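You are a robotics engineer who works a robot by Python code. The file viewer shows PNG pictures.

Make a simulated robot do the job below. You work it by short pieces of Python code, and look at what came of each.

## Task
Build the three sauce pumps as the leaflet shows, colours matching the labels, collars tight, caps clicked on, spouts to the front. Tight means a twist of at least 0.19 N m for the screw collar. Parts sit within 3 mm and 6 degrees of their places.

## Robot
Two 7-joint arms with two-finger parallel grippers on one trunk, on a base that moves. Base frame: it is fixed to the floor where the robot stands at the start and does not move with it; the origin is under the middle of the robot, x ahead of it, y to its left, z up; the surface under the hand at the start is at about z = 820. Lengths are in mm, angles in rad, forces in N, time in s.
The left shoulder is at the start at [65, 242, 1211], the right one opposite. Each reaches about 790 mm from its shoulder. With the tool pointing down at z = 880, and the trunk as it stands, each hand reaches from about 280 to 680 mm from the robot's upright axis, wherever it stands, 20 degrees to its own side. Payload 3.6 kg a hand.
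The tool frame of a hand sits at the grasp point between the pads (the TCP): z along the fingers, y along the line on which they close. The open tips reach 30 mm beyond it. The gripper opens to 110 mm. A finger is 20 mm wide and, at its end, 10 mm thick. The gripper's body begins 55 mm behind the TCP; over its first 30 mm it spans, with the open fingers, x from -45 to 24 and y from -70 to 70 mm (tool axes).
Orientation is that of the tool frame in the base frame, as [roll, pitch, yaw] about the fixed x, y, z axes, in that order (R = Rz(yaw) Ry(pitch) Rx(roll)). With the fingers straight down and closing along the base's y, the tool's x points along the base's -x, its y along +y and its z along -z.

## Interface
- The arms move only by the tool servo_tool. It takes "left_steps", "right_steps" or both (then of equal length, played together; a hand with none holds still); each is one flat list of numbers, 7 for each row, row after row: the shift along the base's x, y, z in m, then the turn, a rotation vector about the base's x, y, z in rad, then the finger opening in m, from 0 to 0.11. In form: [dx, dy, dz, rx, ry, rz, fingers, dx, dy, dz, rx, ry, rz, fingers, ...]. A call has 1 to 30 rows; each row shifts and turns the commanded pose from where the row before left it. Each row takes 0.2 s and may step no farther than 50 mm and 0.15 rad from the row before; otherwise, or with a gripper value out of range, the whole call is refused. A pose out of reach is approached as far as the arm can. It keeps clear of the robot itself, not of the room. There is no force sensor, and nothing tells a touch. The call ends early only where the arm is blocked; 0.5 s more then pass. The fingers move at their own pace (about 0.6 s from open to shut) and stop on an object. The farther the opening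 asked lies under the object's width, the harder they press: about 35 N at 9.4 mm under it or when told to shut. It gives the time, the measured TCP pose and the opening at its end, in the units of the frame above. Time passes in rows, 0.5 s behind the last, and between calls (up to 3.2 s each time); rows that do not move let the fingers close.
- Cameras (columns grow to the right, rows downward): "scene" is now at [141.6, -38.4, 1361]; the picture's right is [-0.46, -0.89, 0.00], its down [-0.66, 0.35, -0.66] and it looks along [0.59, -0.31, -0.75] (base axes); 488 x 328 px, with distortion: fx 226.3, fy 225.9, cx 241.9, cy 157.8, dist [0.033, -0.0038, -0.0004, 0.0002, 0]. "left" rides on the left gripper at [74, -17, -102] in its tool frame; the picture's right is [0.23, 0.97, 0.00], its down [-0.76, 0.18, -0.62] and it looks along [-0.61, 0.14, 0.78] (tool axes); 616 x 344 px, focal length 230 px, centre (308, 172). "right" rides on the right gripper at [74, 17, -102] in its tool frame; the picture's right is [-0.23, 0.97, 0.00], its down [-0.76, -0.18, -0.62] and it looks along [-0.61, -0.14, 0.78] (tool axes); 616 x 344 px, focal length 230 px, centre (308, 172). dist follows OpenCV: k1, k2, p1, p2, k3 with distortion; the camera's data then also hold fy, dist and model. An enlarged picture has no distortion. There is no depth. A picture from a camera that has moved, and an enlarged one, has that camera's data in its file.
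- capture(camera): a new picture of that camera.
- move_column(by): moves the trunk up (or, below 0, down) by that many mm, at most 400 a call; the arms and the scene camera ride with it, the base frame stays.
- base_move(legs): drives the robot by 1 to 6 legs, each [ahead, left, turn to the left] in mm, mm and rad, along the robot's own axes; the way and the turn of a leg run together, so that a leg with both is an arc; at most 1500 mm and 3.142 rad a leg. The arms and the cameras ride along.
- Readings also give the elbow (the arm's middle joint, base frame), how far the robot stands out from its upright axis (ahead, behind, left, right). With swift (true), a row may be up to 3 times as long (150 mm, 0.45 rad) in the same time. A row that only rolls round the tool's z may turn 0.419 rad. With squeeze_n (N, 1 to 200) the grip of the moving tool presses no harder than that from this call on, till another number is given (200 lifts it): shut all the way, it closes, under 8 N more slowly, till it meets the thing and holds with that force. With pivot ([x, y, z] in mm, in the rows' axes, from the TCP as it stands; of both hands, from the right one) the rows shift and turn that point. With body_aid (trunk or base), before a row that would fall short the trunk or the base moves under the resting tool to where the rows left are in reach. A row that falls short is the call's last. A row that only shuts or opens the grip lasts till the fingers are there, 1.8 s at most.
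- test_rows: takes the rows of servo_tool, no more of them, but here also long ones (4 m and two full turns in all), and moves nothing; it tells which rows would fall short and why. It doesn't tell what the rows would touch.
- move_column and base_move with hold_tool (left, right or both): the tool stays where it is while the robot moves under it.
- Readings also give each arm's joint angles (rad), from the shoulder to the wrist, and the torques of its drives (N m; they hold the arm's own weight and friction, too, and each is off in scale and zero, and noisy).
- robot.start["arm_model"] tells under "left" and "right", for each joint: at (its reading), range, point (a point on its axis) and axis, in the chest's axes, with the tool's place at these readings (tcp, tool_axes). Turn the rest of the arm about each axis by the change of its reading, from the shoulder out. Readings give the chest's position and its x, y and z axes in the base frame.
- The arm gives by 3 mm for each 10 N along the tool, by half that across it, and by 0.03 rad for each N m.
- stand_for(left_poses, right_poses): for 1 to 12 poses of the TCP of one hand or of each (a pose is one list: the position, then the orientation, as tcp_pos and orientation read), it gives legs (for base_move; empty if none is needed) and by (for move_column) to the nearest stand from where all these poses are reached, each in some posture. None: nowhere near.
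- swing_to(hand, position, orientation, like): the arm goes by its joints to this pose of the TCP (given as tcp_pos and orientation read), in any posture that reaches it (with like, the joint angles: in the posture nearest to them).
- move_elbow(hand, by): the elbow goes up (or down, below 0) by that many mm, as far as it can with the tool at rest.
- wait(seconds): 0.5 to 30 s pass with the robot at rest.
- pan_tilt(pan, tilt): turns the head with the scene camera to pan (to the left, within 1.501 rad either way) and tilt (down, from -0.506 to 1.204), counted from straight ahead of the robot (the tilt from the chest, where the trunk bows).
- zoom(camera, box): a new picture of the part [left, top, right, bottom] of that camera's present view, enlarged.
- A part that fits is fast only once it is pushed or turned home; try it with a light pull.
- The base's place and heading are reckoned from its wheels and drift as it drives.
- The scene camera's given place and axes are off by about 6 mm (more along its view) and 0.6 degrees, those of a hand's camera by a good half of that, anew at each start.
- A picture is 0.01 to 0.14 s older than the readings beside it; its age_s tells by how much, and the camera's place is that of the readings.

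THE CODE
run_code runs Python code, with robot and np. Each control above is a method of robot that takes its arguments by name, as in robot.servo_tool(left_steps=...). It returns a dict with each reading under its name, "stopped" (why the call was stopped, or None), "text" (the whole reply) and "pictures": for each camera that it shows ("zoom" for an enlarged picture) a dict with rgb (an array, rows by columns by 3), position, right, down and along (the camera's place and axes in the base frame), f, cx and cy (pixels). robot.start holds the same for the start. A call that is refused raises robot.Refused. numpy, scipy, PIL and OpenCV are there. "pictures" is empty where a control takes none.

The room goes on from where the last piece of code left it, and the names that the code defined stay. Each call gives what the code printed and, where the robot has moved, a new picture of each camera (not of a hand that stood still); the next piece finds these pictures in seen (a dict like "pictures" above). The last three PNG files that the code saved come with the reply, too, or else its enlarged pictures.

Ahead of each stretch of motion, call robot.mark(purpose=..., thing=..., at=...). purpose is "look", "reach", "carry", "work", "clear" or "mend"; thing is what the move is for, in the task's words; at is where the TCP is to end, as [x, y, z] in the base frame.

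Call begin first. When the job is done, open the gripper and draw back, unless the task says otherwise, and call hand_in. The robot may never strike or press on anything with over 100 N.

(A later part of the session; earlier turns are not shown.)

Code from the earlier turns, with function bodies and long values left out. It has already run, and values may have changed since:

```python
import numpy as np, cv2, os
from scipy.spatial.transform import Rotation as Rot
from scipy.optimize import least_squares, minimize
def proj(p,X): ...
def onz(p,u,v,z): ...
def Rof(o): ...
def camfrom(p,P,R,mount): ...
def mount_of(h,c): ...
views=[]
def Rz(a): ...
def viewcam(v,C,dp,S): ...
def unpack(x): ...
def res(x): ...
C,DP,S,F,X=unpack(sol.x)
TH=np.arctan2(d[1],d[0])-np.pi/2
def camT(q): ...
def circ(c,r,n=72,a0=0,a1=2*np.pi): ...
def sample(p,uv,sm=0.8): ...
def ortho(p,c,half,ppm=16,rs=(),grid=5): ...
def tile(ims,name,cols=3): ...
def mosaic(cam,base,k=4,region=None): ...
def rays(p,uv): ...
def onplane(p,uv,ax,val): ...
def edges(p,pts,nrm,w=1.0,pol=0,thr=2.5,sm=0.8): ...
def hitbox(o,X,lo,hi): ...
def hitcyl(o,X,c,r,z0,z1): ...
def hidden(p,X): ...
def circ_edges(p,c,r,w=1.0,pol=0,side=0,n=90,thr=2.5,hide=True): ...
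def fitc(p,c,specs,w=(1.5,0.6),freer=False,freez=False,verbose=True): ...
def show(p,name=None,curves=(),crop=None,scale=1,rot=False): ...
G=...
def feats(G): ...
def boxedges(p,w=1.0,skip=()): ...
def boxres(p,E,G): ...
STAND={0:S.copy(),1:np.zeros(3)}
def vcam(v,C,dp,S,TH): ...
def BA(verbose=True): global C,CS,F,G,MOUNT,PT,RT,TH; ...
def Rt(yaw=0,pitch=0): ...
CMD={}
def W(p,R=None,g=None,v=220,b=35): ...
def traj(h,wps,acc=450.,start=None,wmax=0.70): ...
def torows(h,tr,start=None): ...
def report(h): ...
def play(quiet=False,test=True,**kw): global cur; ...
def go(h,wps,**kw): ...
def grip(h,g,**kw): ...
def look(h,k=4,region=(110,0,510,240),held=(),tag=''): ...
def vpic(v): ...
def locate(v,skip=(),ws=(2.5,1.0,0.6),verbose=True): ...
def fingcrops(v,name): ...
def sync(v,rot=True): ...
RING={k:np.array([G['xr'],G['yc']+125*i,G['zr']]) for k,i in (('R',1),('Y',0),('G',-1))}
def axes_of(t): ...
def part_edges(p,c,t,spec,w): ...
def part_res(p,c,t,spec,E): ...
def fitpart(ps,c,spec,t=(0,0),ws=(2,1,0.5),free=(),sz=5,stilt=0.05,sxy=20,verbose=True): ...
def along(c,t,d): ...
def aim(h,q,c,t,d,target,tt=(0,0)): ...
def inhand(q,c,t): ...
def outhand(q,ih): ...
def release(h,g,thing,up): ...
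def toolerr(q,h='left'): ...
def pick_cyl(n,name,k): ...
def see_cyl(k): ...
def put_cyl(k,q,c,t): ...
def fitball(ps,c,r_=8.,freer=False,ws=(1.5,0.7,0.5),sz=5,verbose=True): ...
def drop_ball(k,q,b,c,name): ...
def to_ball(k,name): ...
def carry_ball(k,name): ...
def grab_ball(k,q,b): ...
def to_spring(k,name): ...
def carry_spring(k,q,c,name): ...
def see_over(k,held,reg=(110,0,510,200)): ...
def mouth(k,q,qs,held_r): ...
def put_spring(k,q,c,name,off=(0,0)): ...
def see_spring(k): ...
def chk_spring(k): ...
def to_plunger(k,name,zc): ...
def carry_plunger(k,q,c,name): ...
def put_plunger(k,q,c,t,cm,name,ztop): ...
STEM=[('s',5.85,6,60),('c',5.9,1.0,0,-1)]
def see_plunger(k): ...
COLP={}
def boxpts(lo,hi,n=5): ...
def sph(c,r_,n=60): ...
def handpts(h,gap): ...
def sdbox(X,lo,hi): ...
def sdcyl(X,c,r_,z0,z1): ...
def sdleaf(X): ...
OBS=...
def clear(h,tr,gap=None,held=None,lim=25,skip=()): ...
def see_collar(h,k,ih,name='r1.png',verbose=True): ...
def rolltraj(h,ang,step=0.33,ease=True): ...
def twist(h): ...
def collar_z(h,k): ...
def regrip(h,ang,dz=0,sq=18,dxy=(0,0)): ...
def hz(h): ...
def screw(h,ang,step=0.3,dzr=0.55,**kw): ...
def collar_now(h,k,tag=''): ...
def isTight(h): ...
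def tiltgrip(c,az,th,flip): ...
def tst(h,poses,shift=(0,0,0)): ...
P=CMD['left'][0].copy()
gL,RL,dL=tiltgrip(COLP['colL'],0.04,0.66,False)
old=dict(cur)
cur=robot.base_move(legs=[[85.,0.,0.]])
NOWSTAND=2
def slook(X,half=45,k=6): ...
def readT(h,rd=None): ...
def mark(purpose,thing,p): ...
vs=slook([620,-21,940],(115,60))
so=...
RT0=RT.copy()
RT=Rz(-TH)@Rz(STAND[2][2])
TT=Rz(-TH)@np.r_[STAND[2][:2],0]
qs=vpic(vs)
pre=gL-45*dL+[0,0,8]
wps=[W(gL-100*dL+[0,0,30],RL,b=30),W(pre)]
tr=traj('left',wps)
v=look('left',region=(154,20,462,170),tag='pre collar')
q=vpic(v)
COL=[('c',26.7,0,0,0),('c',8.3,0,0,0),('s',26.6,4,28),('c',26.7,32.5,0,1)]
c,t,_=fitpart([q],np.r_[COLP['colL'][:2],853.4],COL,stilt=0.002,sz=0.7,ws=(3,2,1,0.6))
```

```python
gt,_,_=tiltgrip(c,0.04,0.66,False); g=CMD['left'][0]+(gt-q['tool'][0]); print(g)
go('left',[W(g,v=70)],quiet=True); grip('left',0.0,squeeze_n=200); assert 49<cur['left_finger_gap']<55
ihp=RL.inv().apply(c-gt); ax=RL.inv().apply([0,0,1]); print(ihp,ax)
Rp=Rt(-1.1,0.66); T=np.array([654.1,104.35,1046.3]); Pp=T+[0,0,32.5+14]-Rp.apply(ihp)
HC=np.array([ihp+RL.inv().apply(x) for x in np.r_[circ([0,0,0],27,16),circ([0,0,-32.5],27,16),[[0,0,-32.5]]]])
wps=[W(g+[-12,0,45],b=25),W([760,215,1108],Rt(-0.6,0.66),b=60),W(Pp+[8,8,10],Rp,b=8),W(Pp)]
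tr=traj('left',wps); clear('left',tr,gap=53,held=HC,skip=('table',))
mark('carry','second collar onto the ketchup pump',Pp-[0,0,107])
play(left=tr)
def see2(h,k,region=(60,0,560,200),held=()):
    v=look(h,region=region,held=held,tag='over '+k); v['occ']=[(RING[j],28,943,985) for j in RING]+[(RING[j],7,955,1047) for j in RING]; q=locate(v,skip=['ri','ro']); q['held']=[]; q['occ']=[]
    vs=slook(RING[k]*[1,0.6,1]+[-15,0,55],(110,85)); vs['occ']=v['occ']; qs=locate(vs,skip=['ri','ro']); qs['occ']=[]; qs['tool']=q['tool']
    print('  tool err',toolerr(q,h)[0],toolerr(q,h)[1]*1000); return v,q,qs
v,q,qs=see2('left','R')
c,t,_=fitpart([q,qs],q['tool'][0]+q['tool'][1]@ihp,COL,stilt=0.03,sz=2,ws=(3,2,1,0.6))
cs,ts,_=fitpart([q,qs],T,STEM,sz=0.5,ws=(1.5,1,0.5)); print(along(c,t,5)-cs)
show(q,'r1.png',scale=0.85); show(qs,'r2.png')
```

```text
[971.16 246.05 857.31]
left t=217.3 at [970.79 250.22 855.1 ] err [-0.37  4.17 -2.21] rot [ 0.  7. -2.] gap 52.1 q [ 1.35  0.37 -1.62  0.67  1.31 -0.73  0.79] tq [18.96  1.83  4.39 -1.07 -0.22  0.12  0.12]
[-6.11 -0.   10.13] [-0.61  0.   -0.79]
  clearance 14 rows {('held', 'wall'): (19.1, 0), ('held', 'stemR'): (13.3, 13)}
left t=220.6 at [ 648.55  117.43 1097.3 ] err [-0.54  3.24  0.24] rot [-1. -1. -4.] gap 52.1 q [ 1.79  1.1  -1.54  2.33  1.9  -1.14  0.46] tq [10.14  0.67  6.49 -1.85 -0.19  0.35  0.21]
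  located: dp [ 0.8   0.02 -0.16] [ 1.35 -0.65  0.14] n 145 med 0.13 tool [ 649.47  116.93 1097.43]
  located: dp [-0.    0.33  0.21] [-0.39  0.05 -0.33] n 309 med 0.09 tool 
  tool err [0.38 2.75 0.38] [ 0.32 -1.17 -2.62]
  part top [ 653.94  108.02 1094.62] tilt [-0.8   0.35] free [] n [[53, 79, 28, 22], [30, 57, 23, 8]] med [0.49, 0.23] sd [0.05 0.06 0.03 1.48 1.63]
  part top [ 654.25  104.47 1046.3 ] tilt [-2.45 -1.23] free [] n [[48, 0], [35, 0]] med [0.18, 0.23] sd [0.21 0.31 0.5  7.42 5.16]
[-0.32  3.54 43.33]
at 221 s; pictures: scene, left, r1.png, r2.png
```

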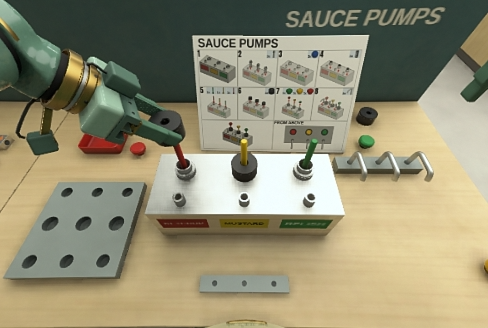

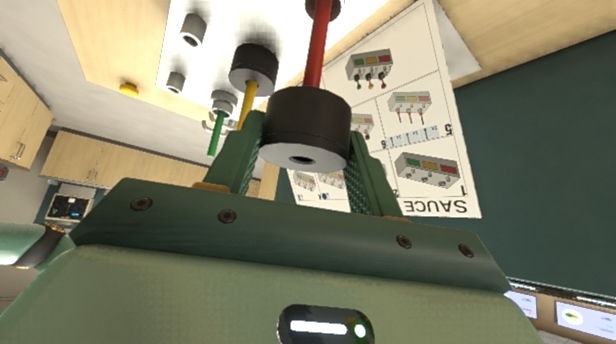

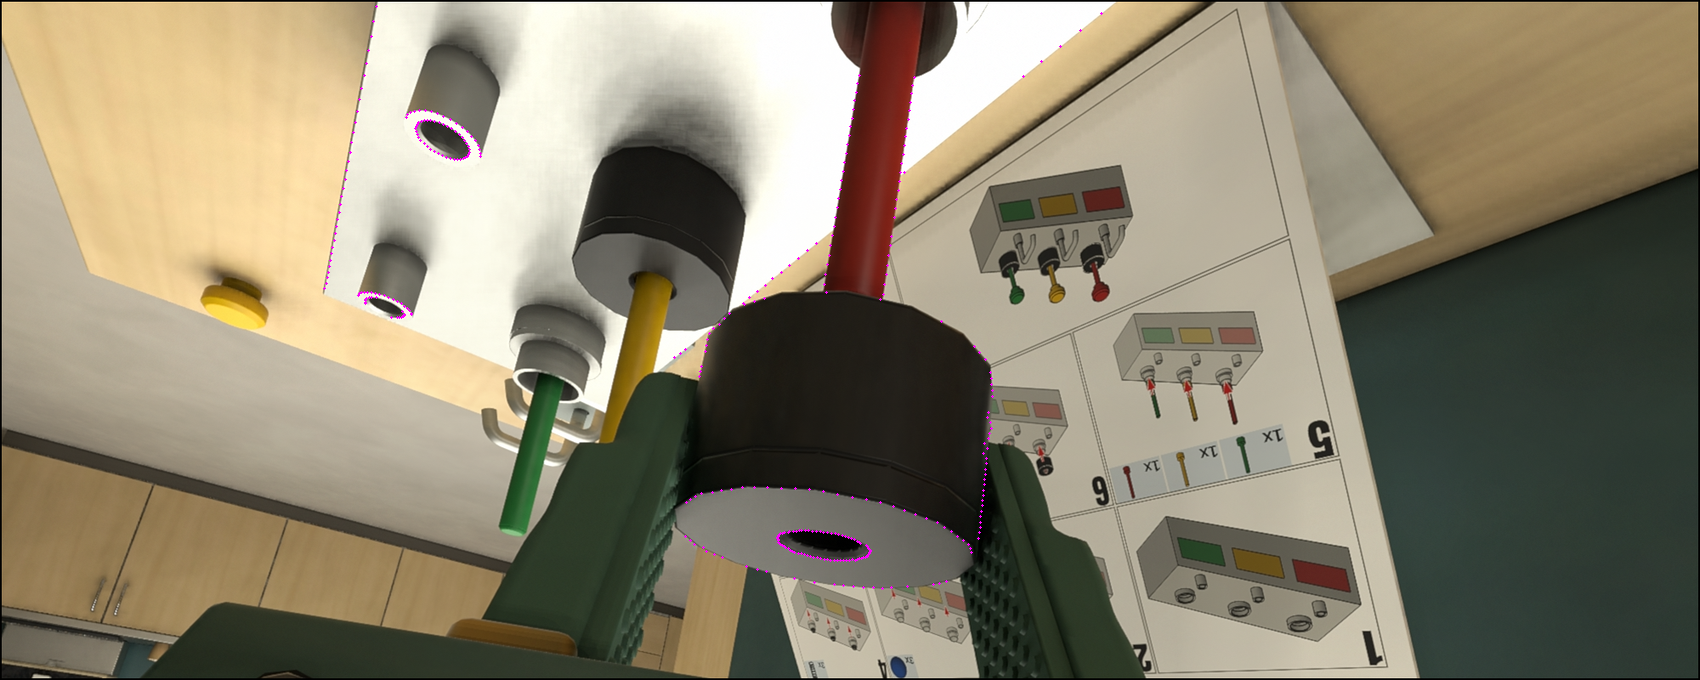

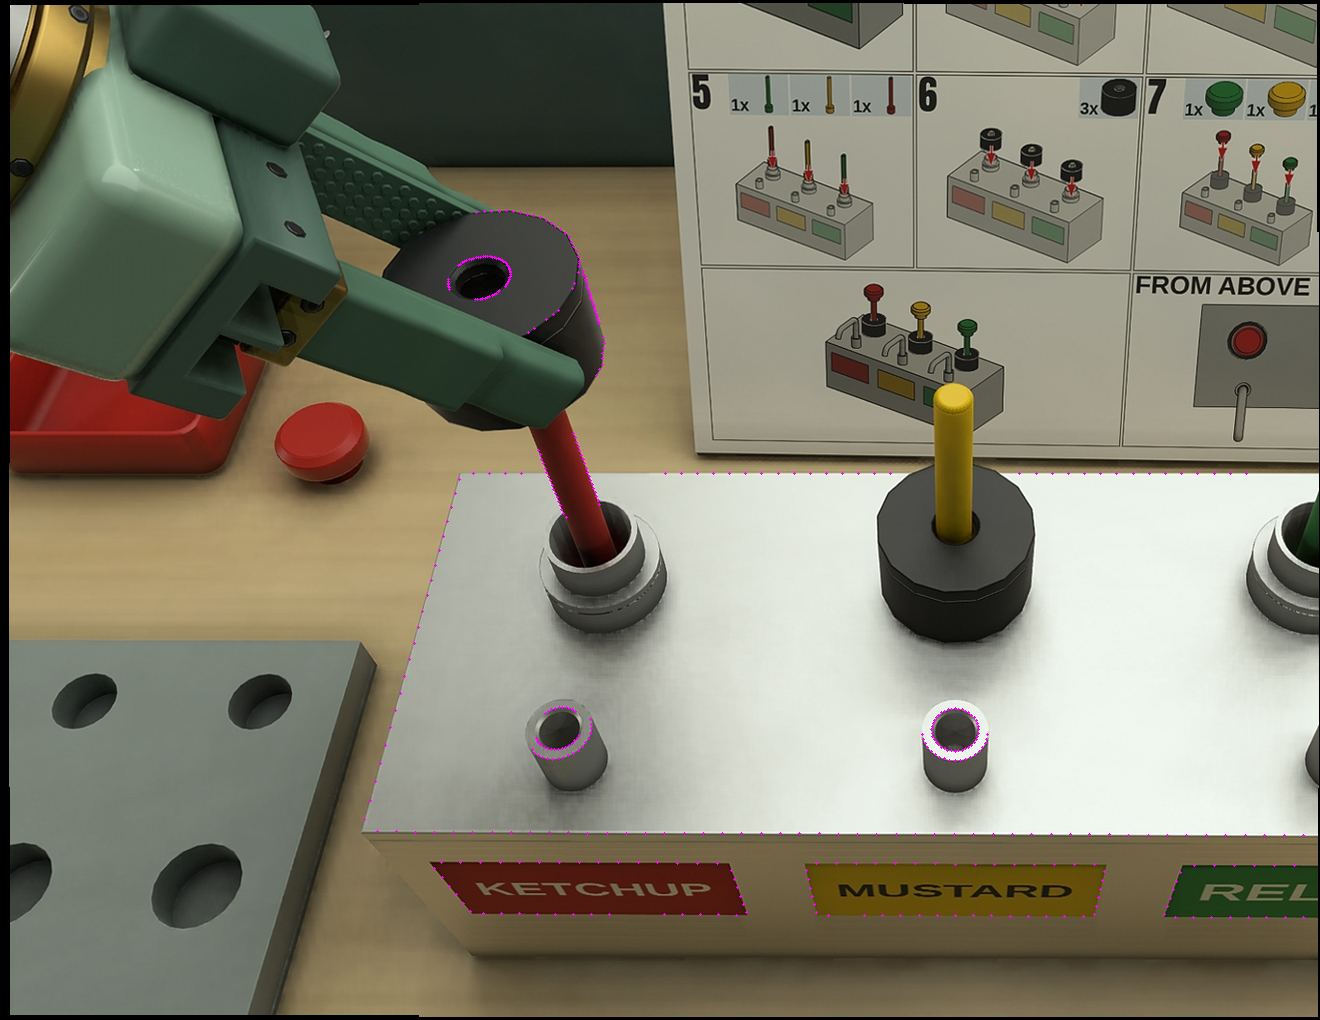

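```python
IHC=inhand(q,c,t); print(IHC)
P,R=aim('left',q,c,t*0.5,3,np.r_[cs[:2],1046.3])
go('left',[W(P+[0,0,22],R,v=60,b=3),W(P+[0,0,5],v=45,b=2),W(P+[0,0,-14],v=22)])
v,q,qs=see2('left','R')
c,t=outhand(q,IHC); print(c)
c,t,_=fitpart([q,qs],c,COL,t=t,stilt=0.01,sz=1,ws=(1.5,1,0.6)); print(c-RING['R']*[1,1,0])
show(q,'r1.png',scale=0.85); show(qs,'r2.png',crop=(200,200,900,750),scale=1.5)
```

```text
(array([-6.15, -0.04,  8.33]), array([-0.61,  0.  , -0.79]))
left t=222.8 at [ 649.58  112.22 1035.9 ] err [ 0.18  1.58 -1.84] rot [-0. -0. -1.] gap 52.1 q [ 1.64  1.09 -1.59  2.33  1.66 -1.03  0.46] tq [10.51  1.46  6.42 -1.07 -0.15  0.26  0.19]
  located: dp [ 0.82 -0.24  1.02] [ 1.27 -0.55 -0.04] n 141 med 0.16 tool [ 649.62  112.32 1037.36]
  located: dp [-0.07  0.3   0.22] [-0.28  0.04 -0.3 ] n 301 med 0.08 tool 
  tool err [ 0.21  1.68 -0.38] [ 0.9  -0.37 -1.37]
[ 654.09  103.42 1034.53]
  part top [ 653.96  103.61 1034.6 ] tilt [ 1.52 -1.58] free [] n [[48, 60, 22, 27], [25, 32, 23, 8]] med [0.59, 0.25] sd [0.06 0.07 0.04 1.55 1.67]
[   0.7    -0.62 1034.6 ]
at 223 s; pictures: scene, left, r1.png, r2.png
```

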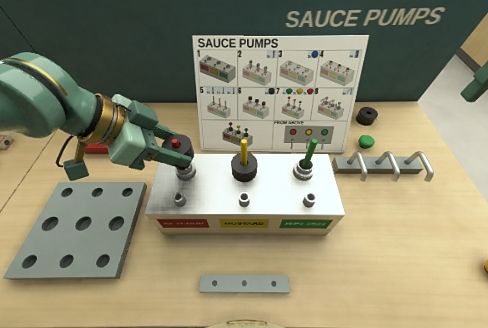

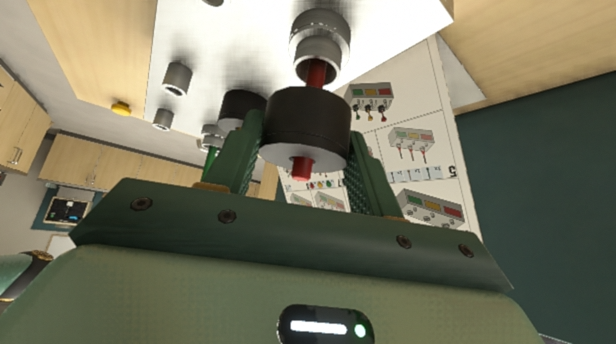

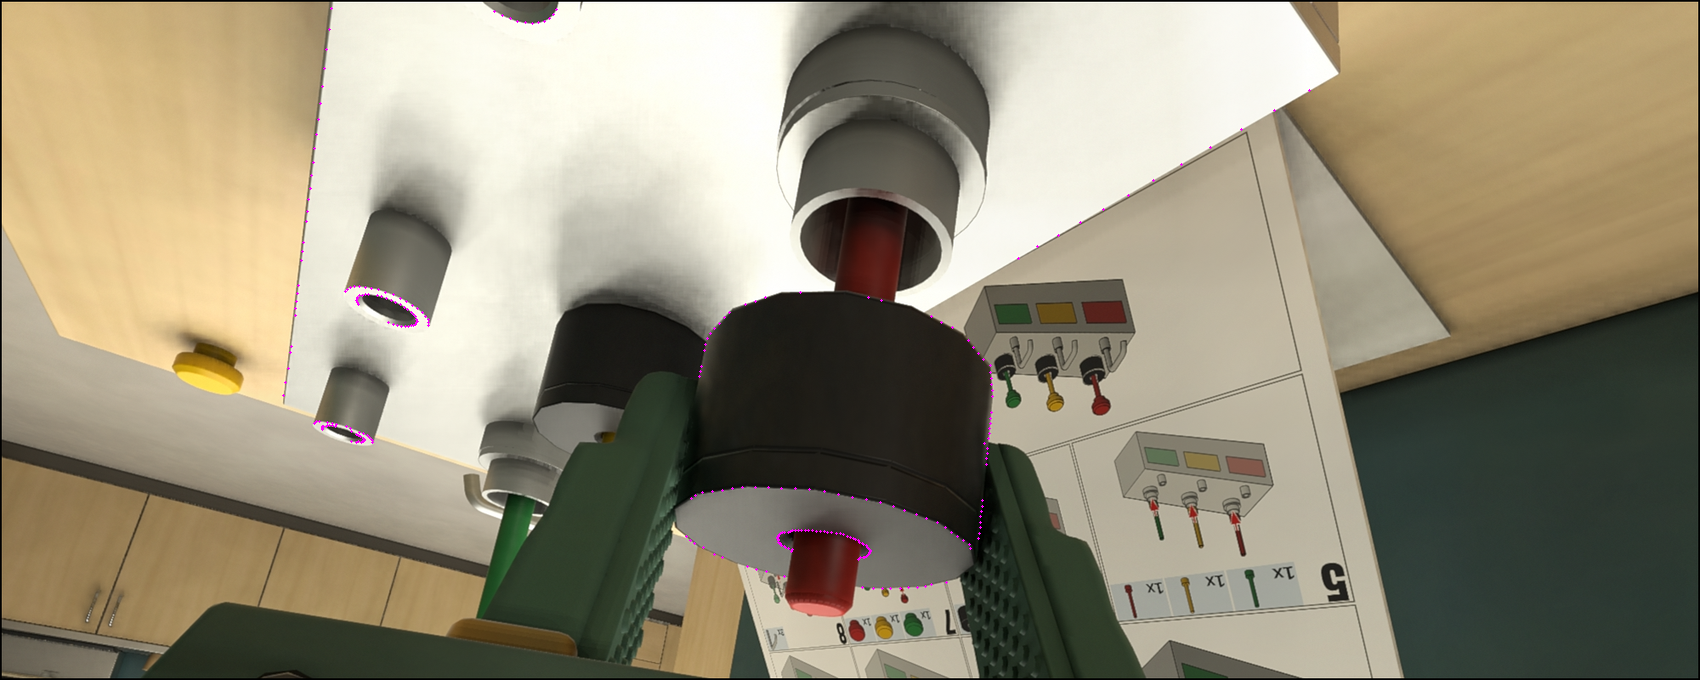

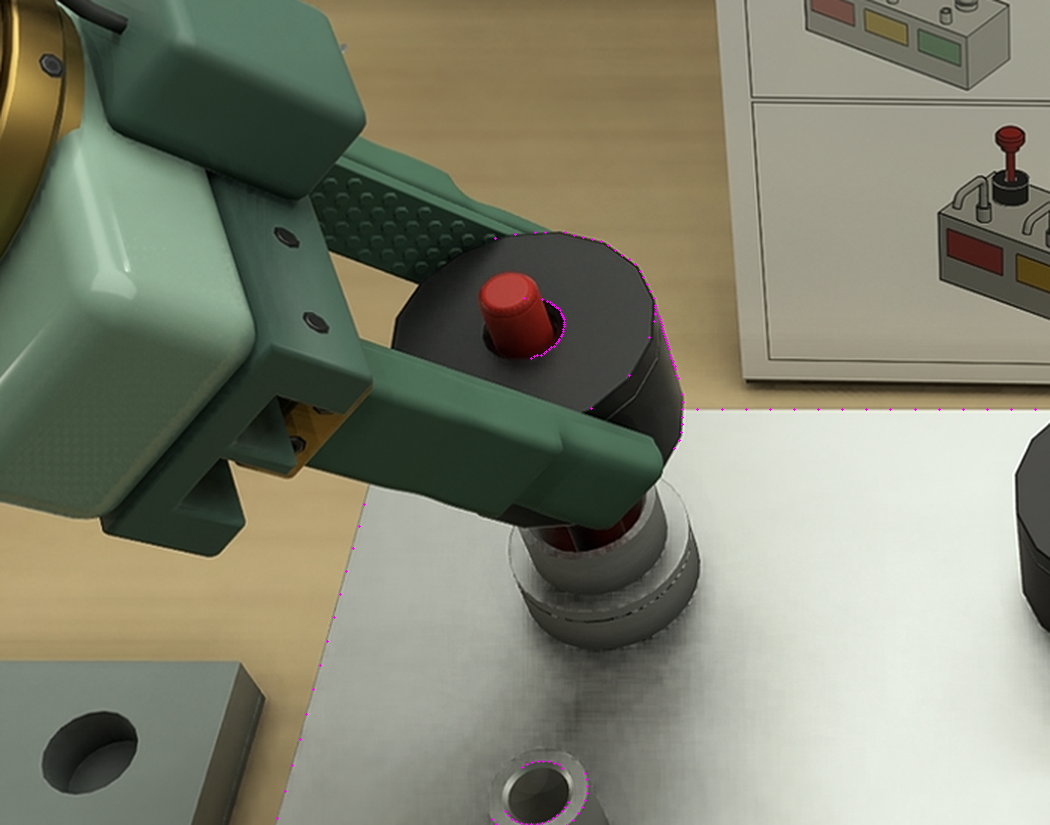

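```python
P,R=aim('left',q,c,t*0.5,30,np.array([653.5,104.4,985.8-30]))
go('left',[W(P+[0,0,12],R,v=60,b=3),W(P+[0,0,-2],v=20)])
v,q,qs=see2('left','R')
c,t=outhand(q,IHC)
c,t,_=fitpart([q,qs],c,COL,t=t,stilt=0.01,sz=1,ws=(1.5,1,0.6)); print(c-RING['R']*[1,1,0])
show(q,'r1.png',scale=0.85); show(qs,'r2.png',crop=(200,200,900,750),scale=1.5)
Pv=CMD['left'][0]+(np.array([653.4,104.3,1002.3])-q['tool'][0])
for yw in (1.1,1.3,1.5,1.7):
    print(yw,tst('left',[(Pv,Rt(0)),(Pv,Rt(yw))]))
for yw in (-4.8,-5.0,-5.2,-5.4):
    print(yw,tst('left',[(Pv,Rt(0)),(Pv,Rt(1.2)),(Pv,Rt(-1)),(Pv,Rt(-3)),(Pv,Rt(yw))]))
```

```text
left t=224.7 at [648.86 113.65 988.2 ] err [-0.09  2.22  1.27] rot [ 1. -1. -1.] gap 52.1 q [ 1.51  1.07 -1.63  2.3   1.49 -0.95  0.44] tq [ 9.15  3.19  4.33 -0.94  0.02 -0.58  0.13]
  located: dp [ 0.45 -0.04  0.68] [1.96 0.34 0.09] n 190 med 0.25 tool [648.94 113.04 989.86]
  located: dp [-0.24  0.33  0.26] [-0.4  -0.32 -0.11] n 294 med 0.08 tool 
  tool err [-0.01  1.61  2.93] [ 2.09 -0.72 -0.83]
  part top [653.31 104.28 987.04] tilt [3.2  1.33] free [] n [[49, 57, 25, 31], [26, 32, 16, 8]] med [0.61, 0.2] sd [0.06 0.07 0.04 1.63 1.62]
[  0.05   0.04 987.04]
1.1 every row is in reach
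1.3 every row is in reach
1.5 every row is in reach
1.7 every row is in reach
-4.8 every row is in reach
-5.0 every row is in reach
-5.2 every row is in reach
-5.4 every row is in reach
at 225 s; pictures: scene, left, r1.png, r2.png
```

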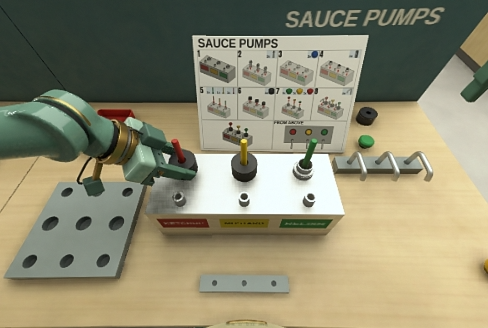

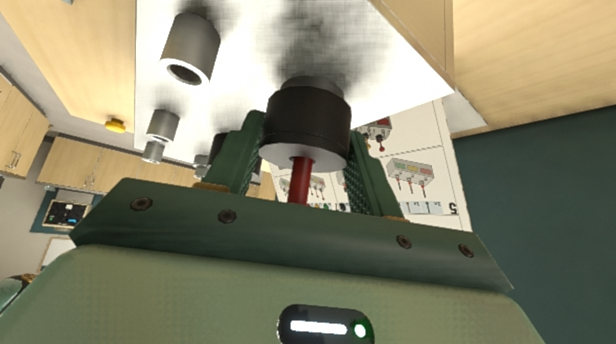

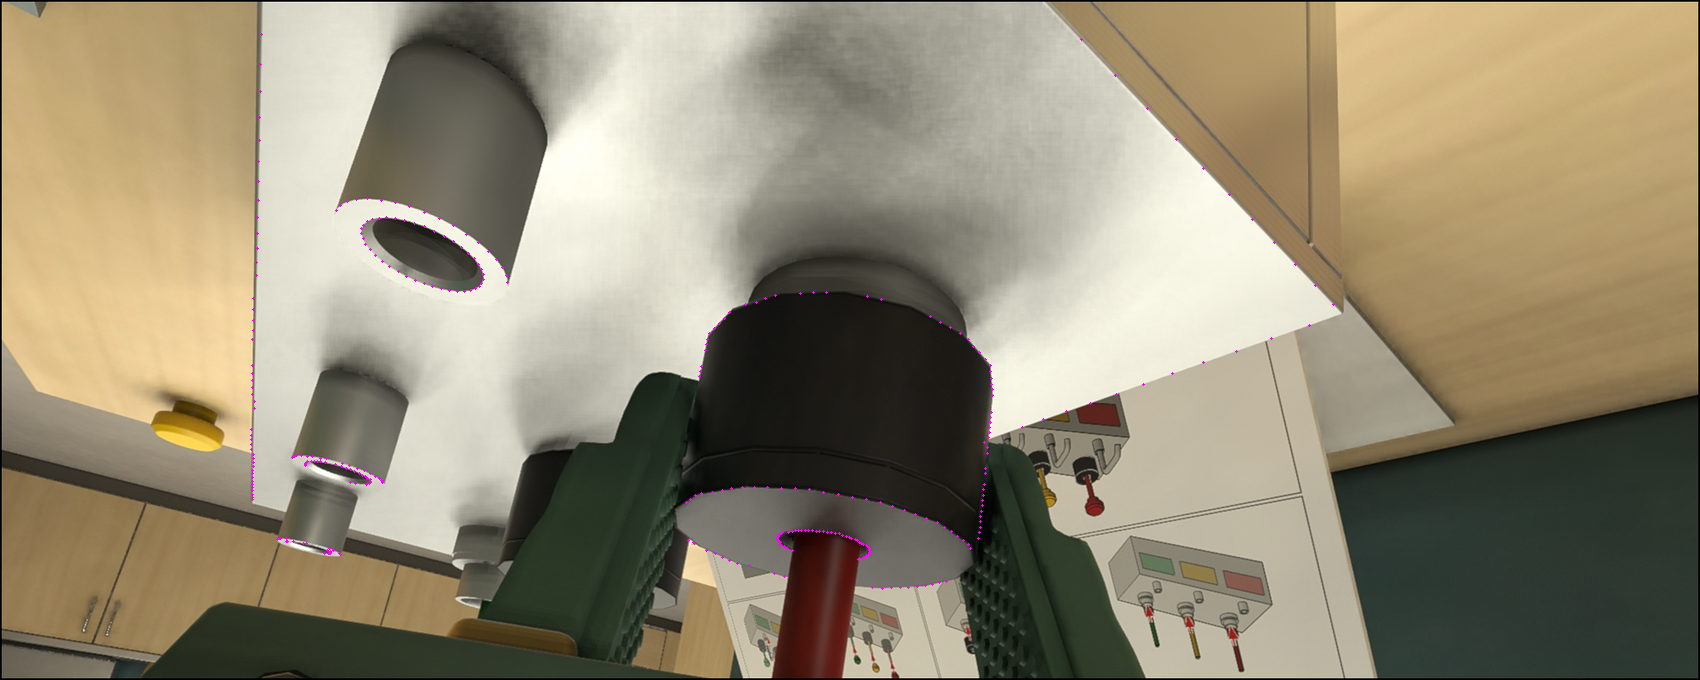

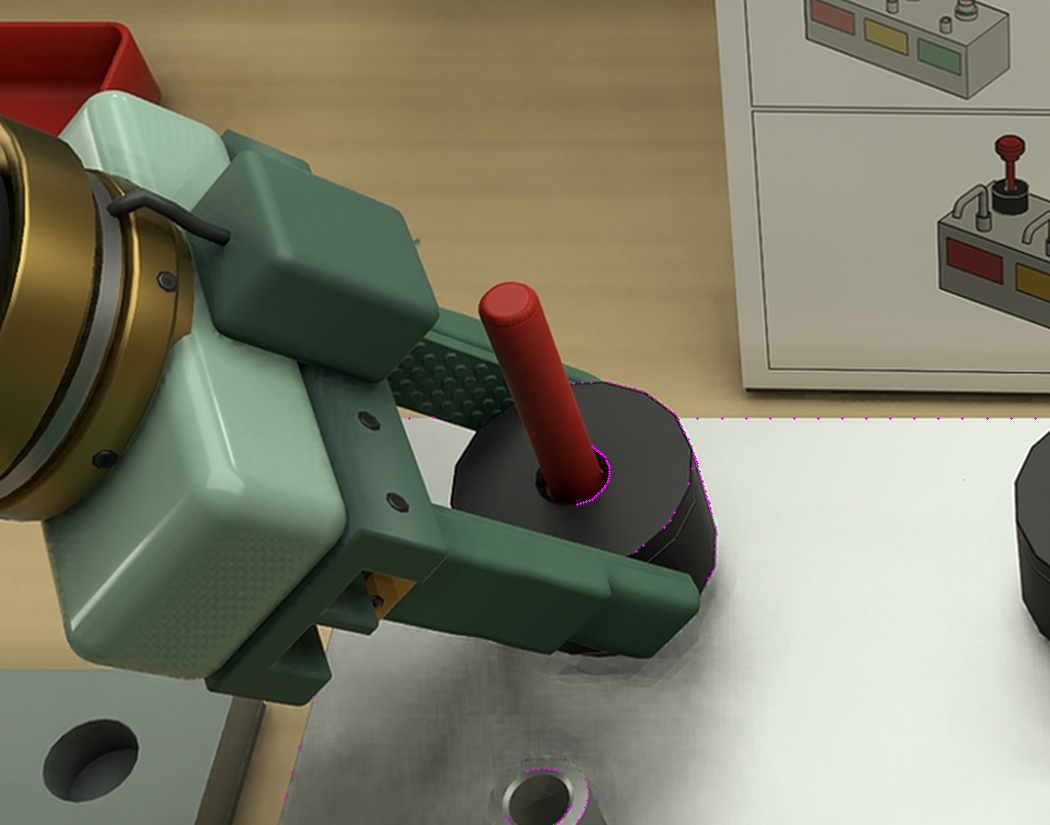

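```python
OBS['colR']=lambda X:sdcyl(X,RING['R'],27,943,987)
Pv=np.array([653.1,102.7,1003.6])
mark('reach','ketchup collar, upright grip for screwing',Pv); grip('left',0.074,quiet=True)
wps=[W(Pv+[0,0,2],Rt(-0.5,0.0),b=1),W(Pv,Rt(1.3))]
tr=traj('left',wps,wmax=0.73); clear('left',tr,lim=14)
play(left=tr)
v=look('left',k=3,region=(205,40,411,180),tag='pre grip'); q=vpic(v)
c,t,_=fitpart([q],np.r_[RING['R'][:2],987],COL,stilt=0.005,sz=1); ih=inhand(q,c,t); print(ih,c-q['tool'][0]); show(q,'r1.png',scale=1.5)
```

```text
clearance 21 rows {('fing', 'sockR'): (11.9, 20), ('fing', 'colR'): (8.6, 5), ('body', 'stemR'): (7.8, 3)}
left t=229.9 at [ 653.69  104.4  1002.5 ] err [ 0.59  1.7  -1.1 ] rot [-1.  6. -2.] gap 73.8 q [ 2.14  0.52 -2.16  2.03  2.15 -1.29  3.  ] tq [13.89  0.61  6.07 -3.07  0.02 -0.17  0.14]
  part top [653.29 103.06 986.32] tilt [-2.42 -4.75] free [] n [[66, 49, 30, 33]] med [0.65] sd [0.03 0.07 0.13 2.14 2.09]
(array([ 1.12, -0.27, 16.15]), array([ 0.  ,  0.01, -1.  ])) [ -0.12  -1.16 -16.15]
at 230 s; pictures: scene, left, r1.png
```

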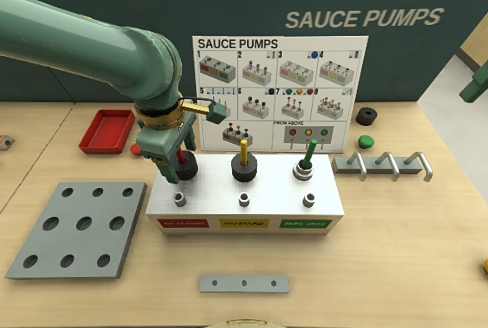

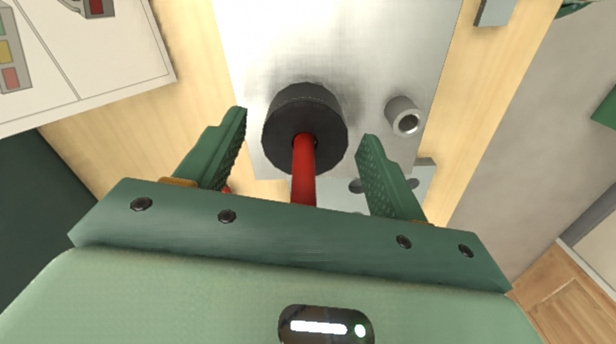

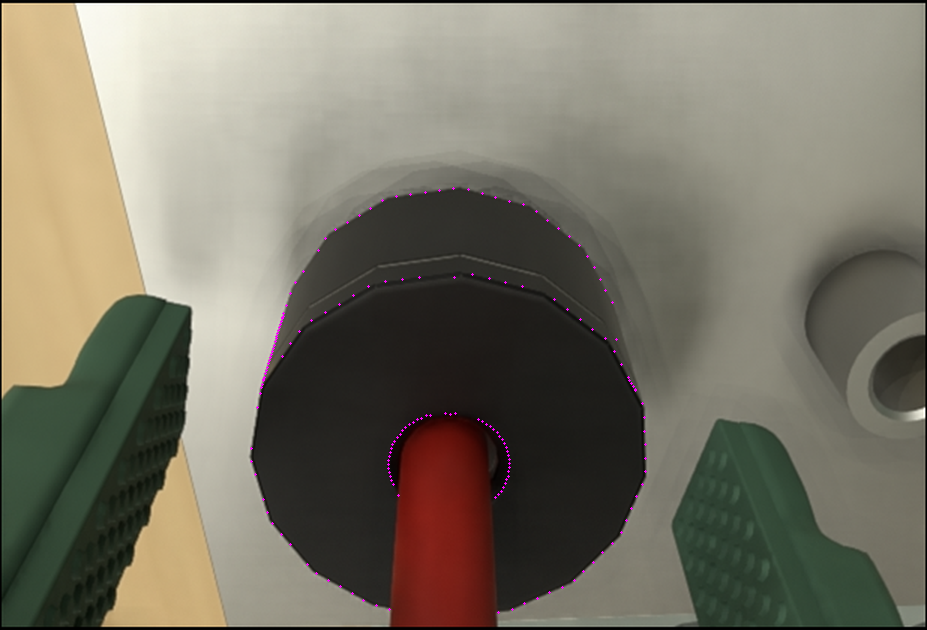

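```python
CMD_=CMD['left']; play(left=[[CMD_[0]+[-0.1,-0.9,0],CMD_[1],0.0]]*3,test=False,squeeze_n=18)
mark('work','screw the ketchup collar tight',CMD['left'][0]-[0,0,6])
Z=[hz('left')]; TOT=0
screw('left',6.3,step=0.38,dzr=0.5); TOT+=6.3; report('left'); Z.append(hz('left'))
q,c,t=collar_now('left','R')
tile(Z,'r2.png',2)
```

```text
left t=231.9 at [ 652.26  103.68 1003.5 ] err [-0.74  1.88 -0.1 ] rot [ 0.  2. -5.] gap 53.1 q [ 2.14  0.52 -2.16  2.04  2.14 -1.29  3.01] tq [12.83  0.62  5.73 -1.81  0.3  -0.08  0.16]
  lag -0.008 rad tq7 0.07 q7 -2.763 z 1000.3999999999999 dz -0.1 gap 53.1
left t=235.9 at [ 653.09  104.03 1000.4 ] err [ 0.09  2.23 -0.05] rot [-3. -1. -8.] gap 53.1 q [ 1.28  0.59 -1.16  2.04  2.24 -2.39 -2.76] tq [11.71  2.01  5.4   0.26 -0.01 -0.1   0.07]
  located: dp [0.35 0.08 0.71] [-0.26 -0.97  0.35] n 80 med 0.43 tool [ 653.25  104.37 1000.98]
  part top [653.39 104.17 984.65] tilt [-1.56  5.27] free [] n [[54, 48, 22, 35], [19, 51, 25, 22]] med [0.77, 0.25] sd [0.03 0.06 0.11 2.34 2.57]
 in hand (array([ 0.12, -0.16, 16.33]), array([-0.  , -0.01, -1.  ]))
at 236 s; pictures: scene, left, r1.png, r2.png
```

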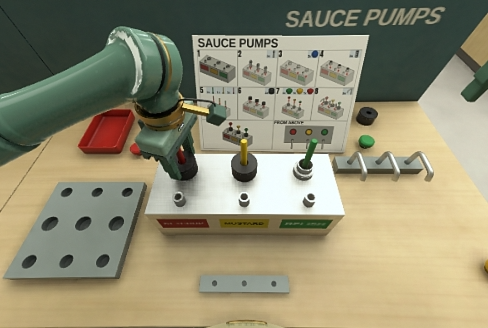

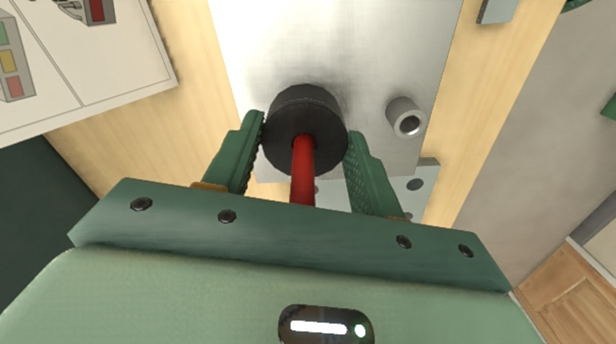

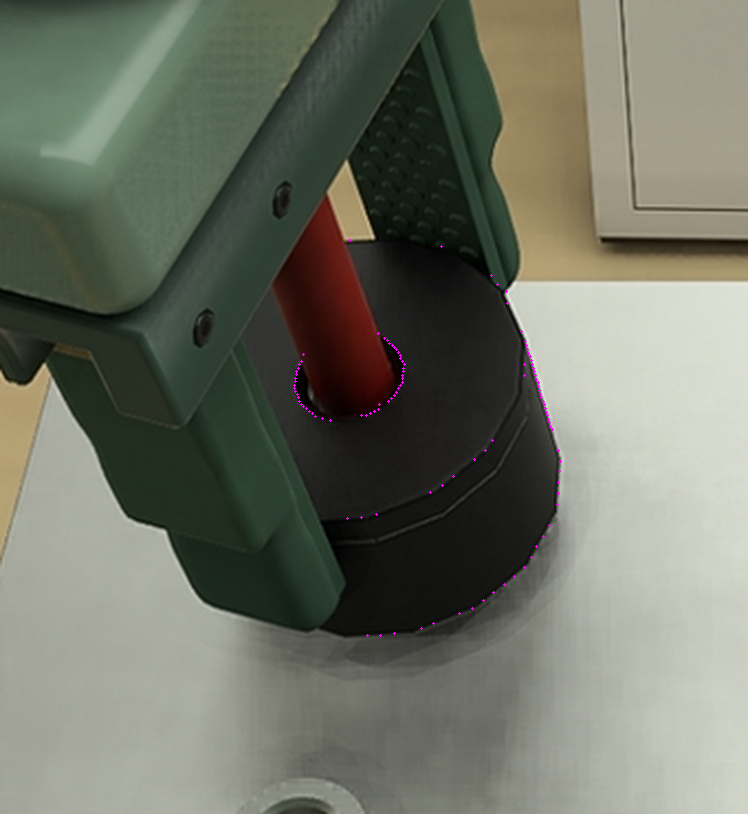

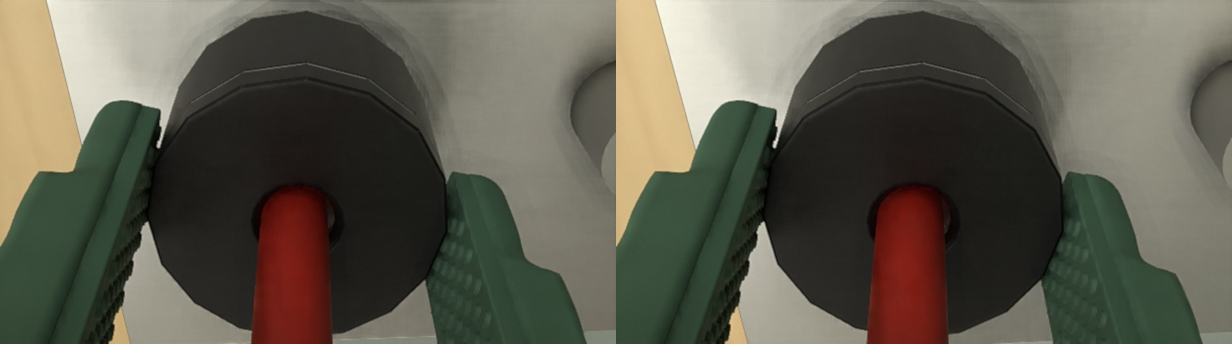

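```python
regrip('left',6.25,dz=0.8); Z=[hz('left')]
screw('left',6.3,step=0.38,dzr=0.42); TOT+=6.3; Z.append(hz('left'))
if not isTight('left'):
    regrip('left',6.3,dz=1.0); Z.append(hz('left'))
    screw('left',4.6,step=0.38,dzr=0.42); TOT+=4.6; Z.append(hz('left'))
report('left'); print(TOT)
q,c,t=collar_now('left','R')
tile(Z,'r2.png',2)
```

```text
left t=241.5 at [ 653.03  103.9  1000.5 ] err [ 0.03  2.1  -0.75] rot [ 4. -1. -0.] gap 53.7 q [ 2.13  0.52 -2.15  2.04  2.13 -1.3   2.97] tq [13.05  1.19  5.67 -1.83  0.09 -0.06  0.23]
  lag -0.007 rad tq7 0.09 q7 -2.82 z 999.3999999999999 dz 0.8 gap 53.2
left t=251.1 at [652.77 103.25 997.  ] err [-0.23  1.45 -2.6 ] rot [4. 2. 1.] gap 53.3 q [ 2.14  0.51 -2.16  2.04  2.14 -1.29  2.96] tq [13.24  1.17  6.71 -2.65  0.28 -0.16  0.19]
  lag 0.001 rad tq7 0.19 q7 -1.297 z 994.2999999999998 dz -3.4 gap 53.3
left t=254.4 at [653.89 105.46 994.3 ] err [ 0.89  3.66 -3.37] rot [-1. -2.  1.] gap 53.3 q [ 1.54  0.65 -1.46  2.04  2.13 -2.01 -1.3 ] tq [14.31  0.98  6.83 -0.34  0.25 -0.09  0.19]
17.2
  located: dp [-0.31 -0.37 -0.1 ] [-0.16  0.05 -0.52] n 48 med 0.09 tool [652.89 104.73 994.6 ]
  part top [653.7  104.69 979.47] tilt [-9.42  0.17] free [] n [[49, 43, 27, 27], [13, 0, 25, 25]] med [0.65, 0.3] sd [0.06 0.04 0.11 2.35 2.42]
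 in hand (array([ 0.77, -0.14, 15.14]), array([-0.  , -0.01, -1.  ]))
at 254 s; pictures: scene, left, r1.png, r2.png
```

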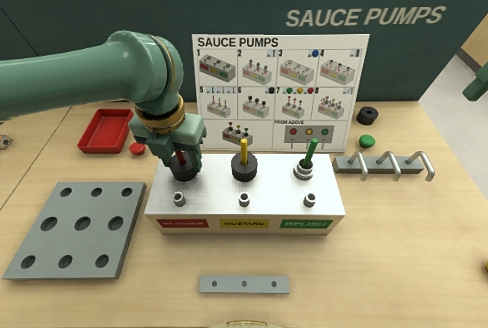

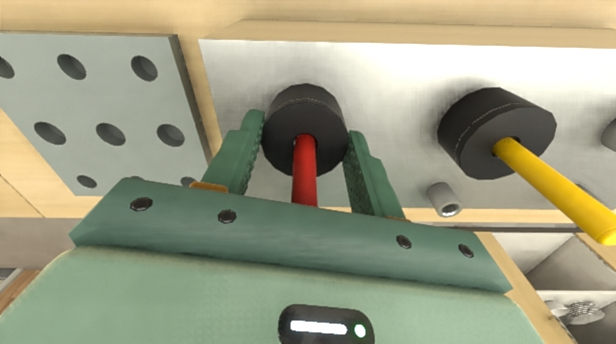

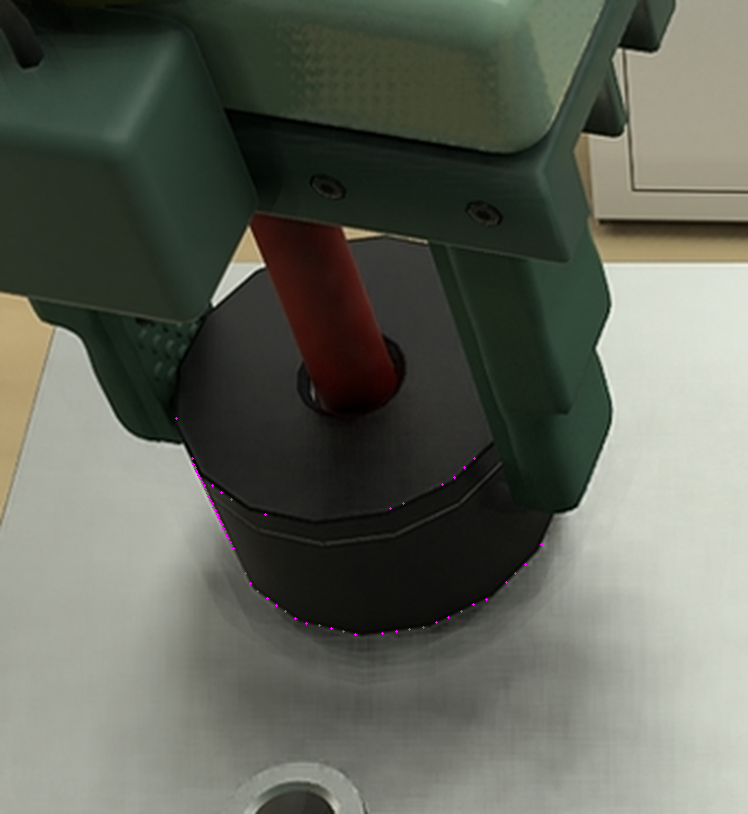

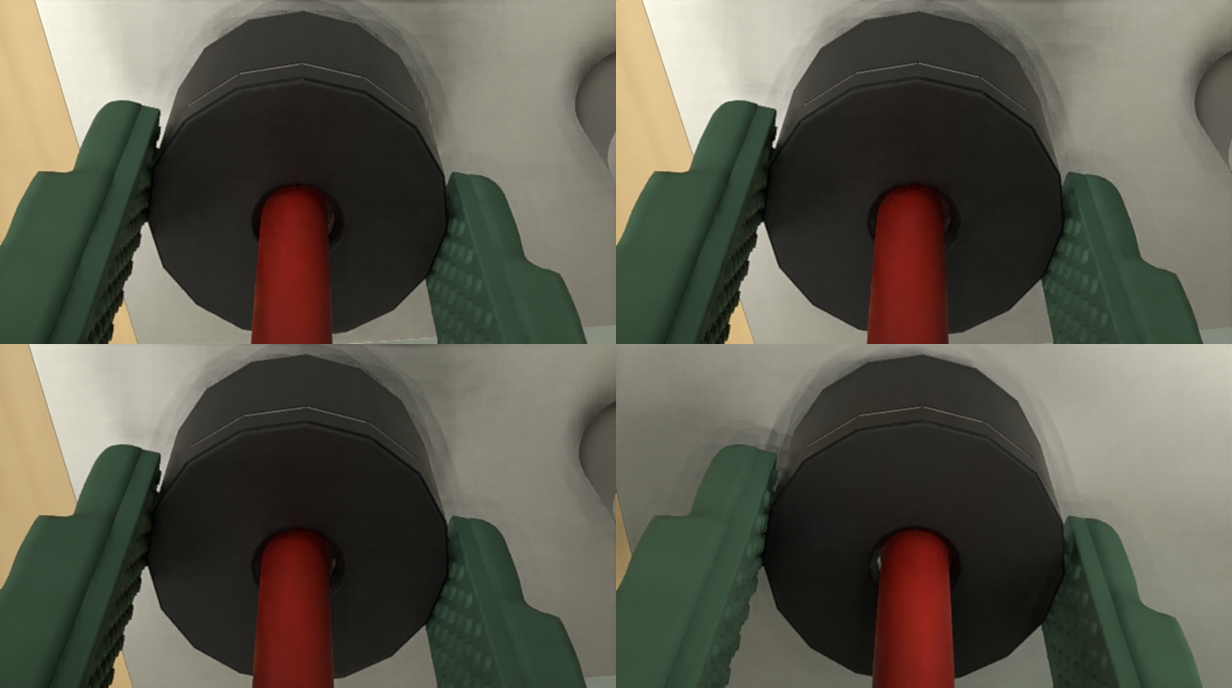

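```python
Z=[hz('left')]
for i in range(5):
    play(left=rolltraj('left',0.36,0.18,ease=False),quiet=True); twist('left'); TOT+=0.36; Z.append(hz('left'))
    if isTight('left') or cur['left_joint angles'][6]<-2.7: break
report('left'); print(TOT); tile(Z,'r2.png',2)
```

```text
lag 0.002 rad tq7 0.2 q7 -1.627 z 994.1999999999999 dz -3.5 gap 53.3
  lag 0.001 rad tq7 0.17 q7 -1.96 z 993.9999999999999 dz -3.7 gap 53.3
  lag -0.000 rad tq7 0.12 q7 -2.271 z 993.8999999999999 dz -3.8 gap 53.3
  lag 0.002 rad tq7 0.09 q7 -2.592 z 994.7999999999998 dz -2.9 gap 53.3
  lag 0.012 rad tq7 -0.19 q7 -2.892 z 994.9999999999999 dz -2.7 gap 53.6
left t=258.9 at [652.4  103.85 995.  ] err [-0.6   2.05 -2.67] rot [ 2. -1. 12.] gap 53.6 q [ 1.28  0.58 -1.16  2.04  2.22 -2.38 -2.89] tq [15.    1.33  7.77  1.42  0.38 -0.02 -0.19]
18.999999999999996
at 259 s; pictures: scene, left, r2.png
```

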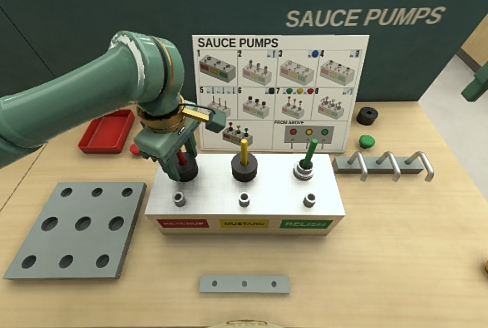

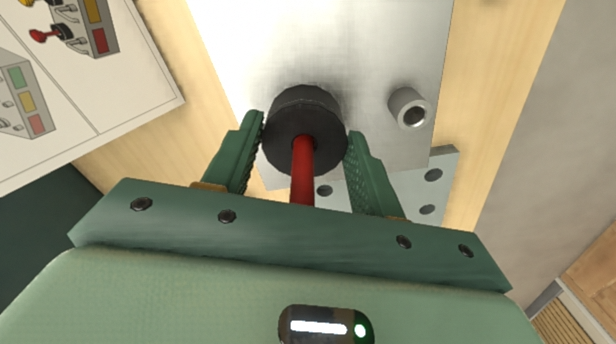

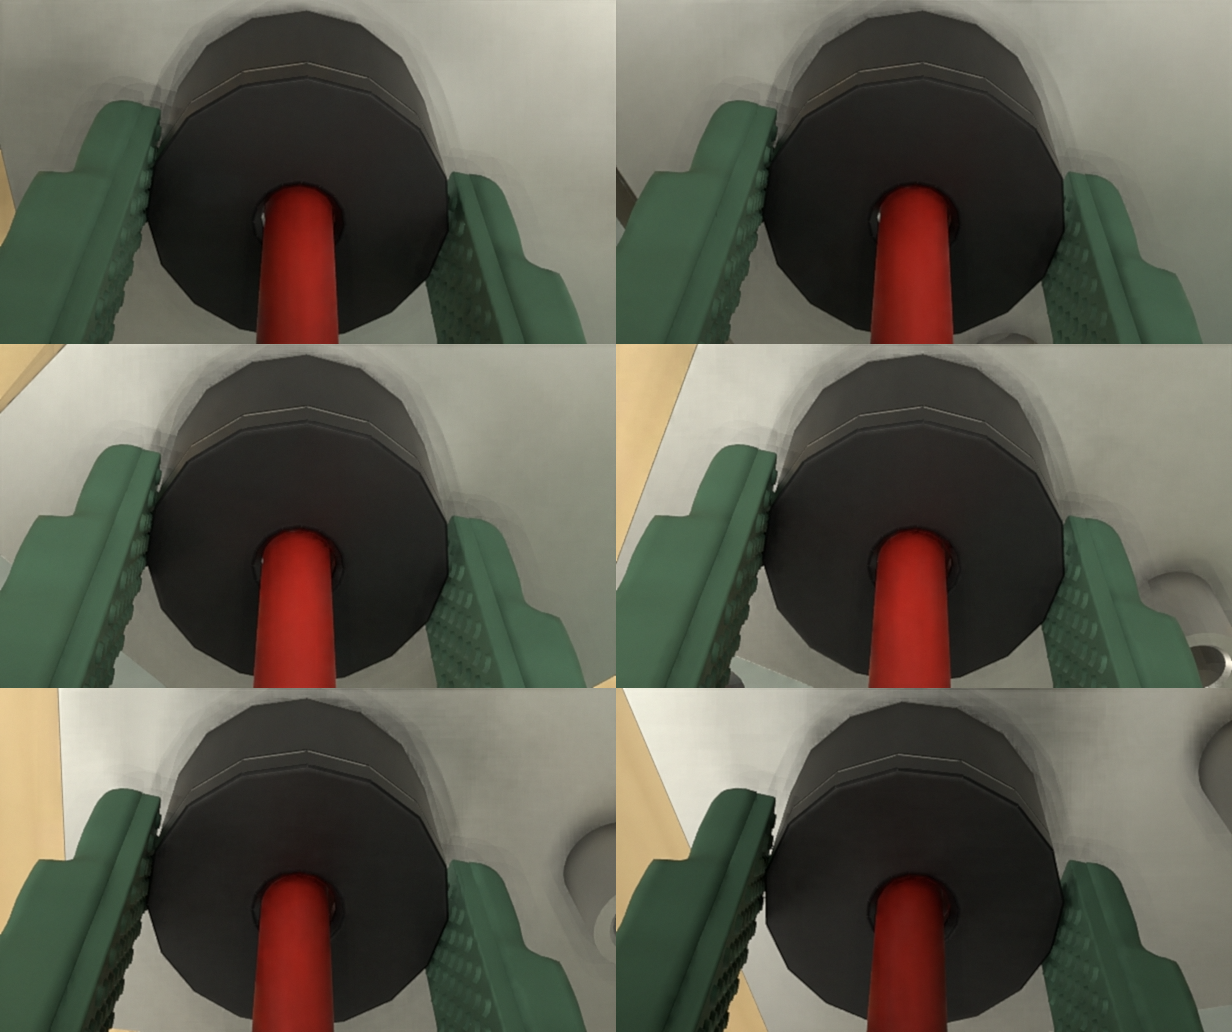

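```python
c0=CMD['left']; tr=[[c0[0],c0[1],0.0]]*2+rolltraj('left',0.08,0.04,ease=False)
play(left=tr,squeeze_n=30,quiet=True); twist('left'); Z=Z[-1:]+[hz('left')]
cur=robot.wait(seconds=0.5); twist('left')
tile(Z,'r2.png',2)
```

```text
lag 0.016 rad tq7 -0.26 q7 -2.964 z 995.2999999999998 dz -2.4 gap 53.1
  lag 0.013 rad tq7 -0.2 q7 -2.964 z 995.2999999999998 dz -2.4 gap 53.0
at 260 s; pictures: scene, left, r2.png
```

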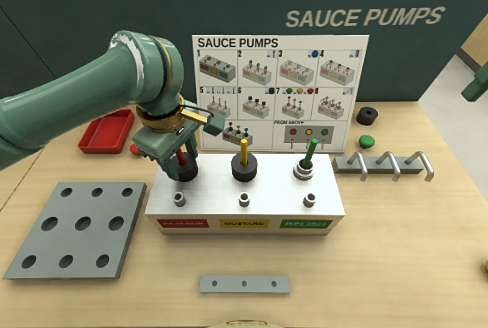

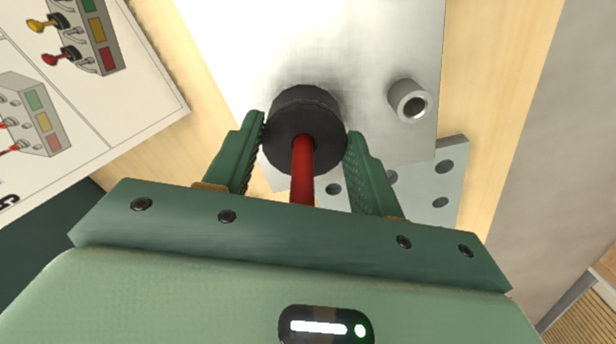

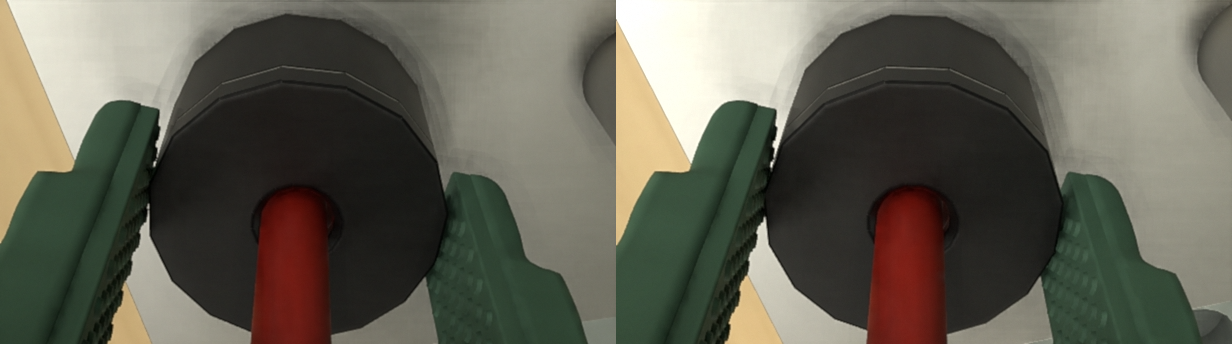

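```python
QV=[vpic(vv) for vv in views]
for i,vv in enumerate(views): print(i,vv['cam'],vv.get('tag',''),end='; ')
print()
tl=[]
CAPP={'R':np.array([801.,284,846]),'G':np.array([830.5,-379.3,846]),'Y':np.array([495.,-530,846])}
CAP=[('c',17,0,0,0),('c',21,4,0,0),('c',21,13,0,1)]
for n,idx in (('R',(3,8,9,0)),('G',(3,4,5,10,0)),('Y',(3,0,4))):
    ps=[QV[i] for i in idx]
    for i in idx[:3]:
        qq=QV[i]; u=proj(qq,CAPP[n]-[0,0,10])[0]; s_=int(36*qq['f']/((CAPP[n]-qq['position'])@qq['along'])); tl.append(show(qq,curves=[circ(CAPP[n],17),circ(CAPP[n]-[0,0,13],21),circ(CAPP[n]-[0,0,25],12)],crop=(u[0]-s_,u[1]-s_,u[0]+s_,u[1]+s_),scale=220/s_))
tile(tl,'r1.png')
s3=QV[3]
print([onz(s3,u,400+v_,z).round(0).tolist() for u,v_,z in ((660,306,821),(465,306,821),(738,120,821),(640,263,851),(432,262,851),(715,70,851))])
```

```text
0 scene ; 1 right ; 2 left ; 3 scene ; 4 right ; 5 left ; 6 left pre c1; 7 left c1 over R; 8 left c1 at R; 9 left cyl over Y; 10 left cyl over G; 11 scene stand2; 
[[797.0, 346.0, 821.0], [797.0, 451.0, 821.0], [948.0, 344.0, 821.0], [800.0, 345.0, 851.0], [800.0, 453.0, 851.0], [956.0, 349.0, 851.0]]
at 260 s; pictures: r1.png
```

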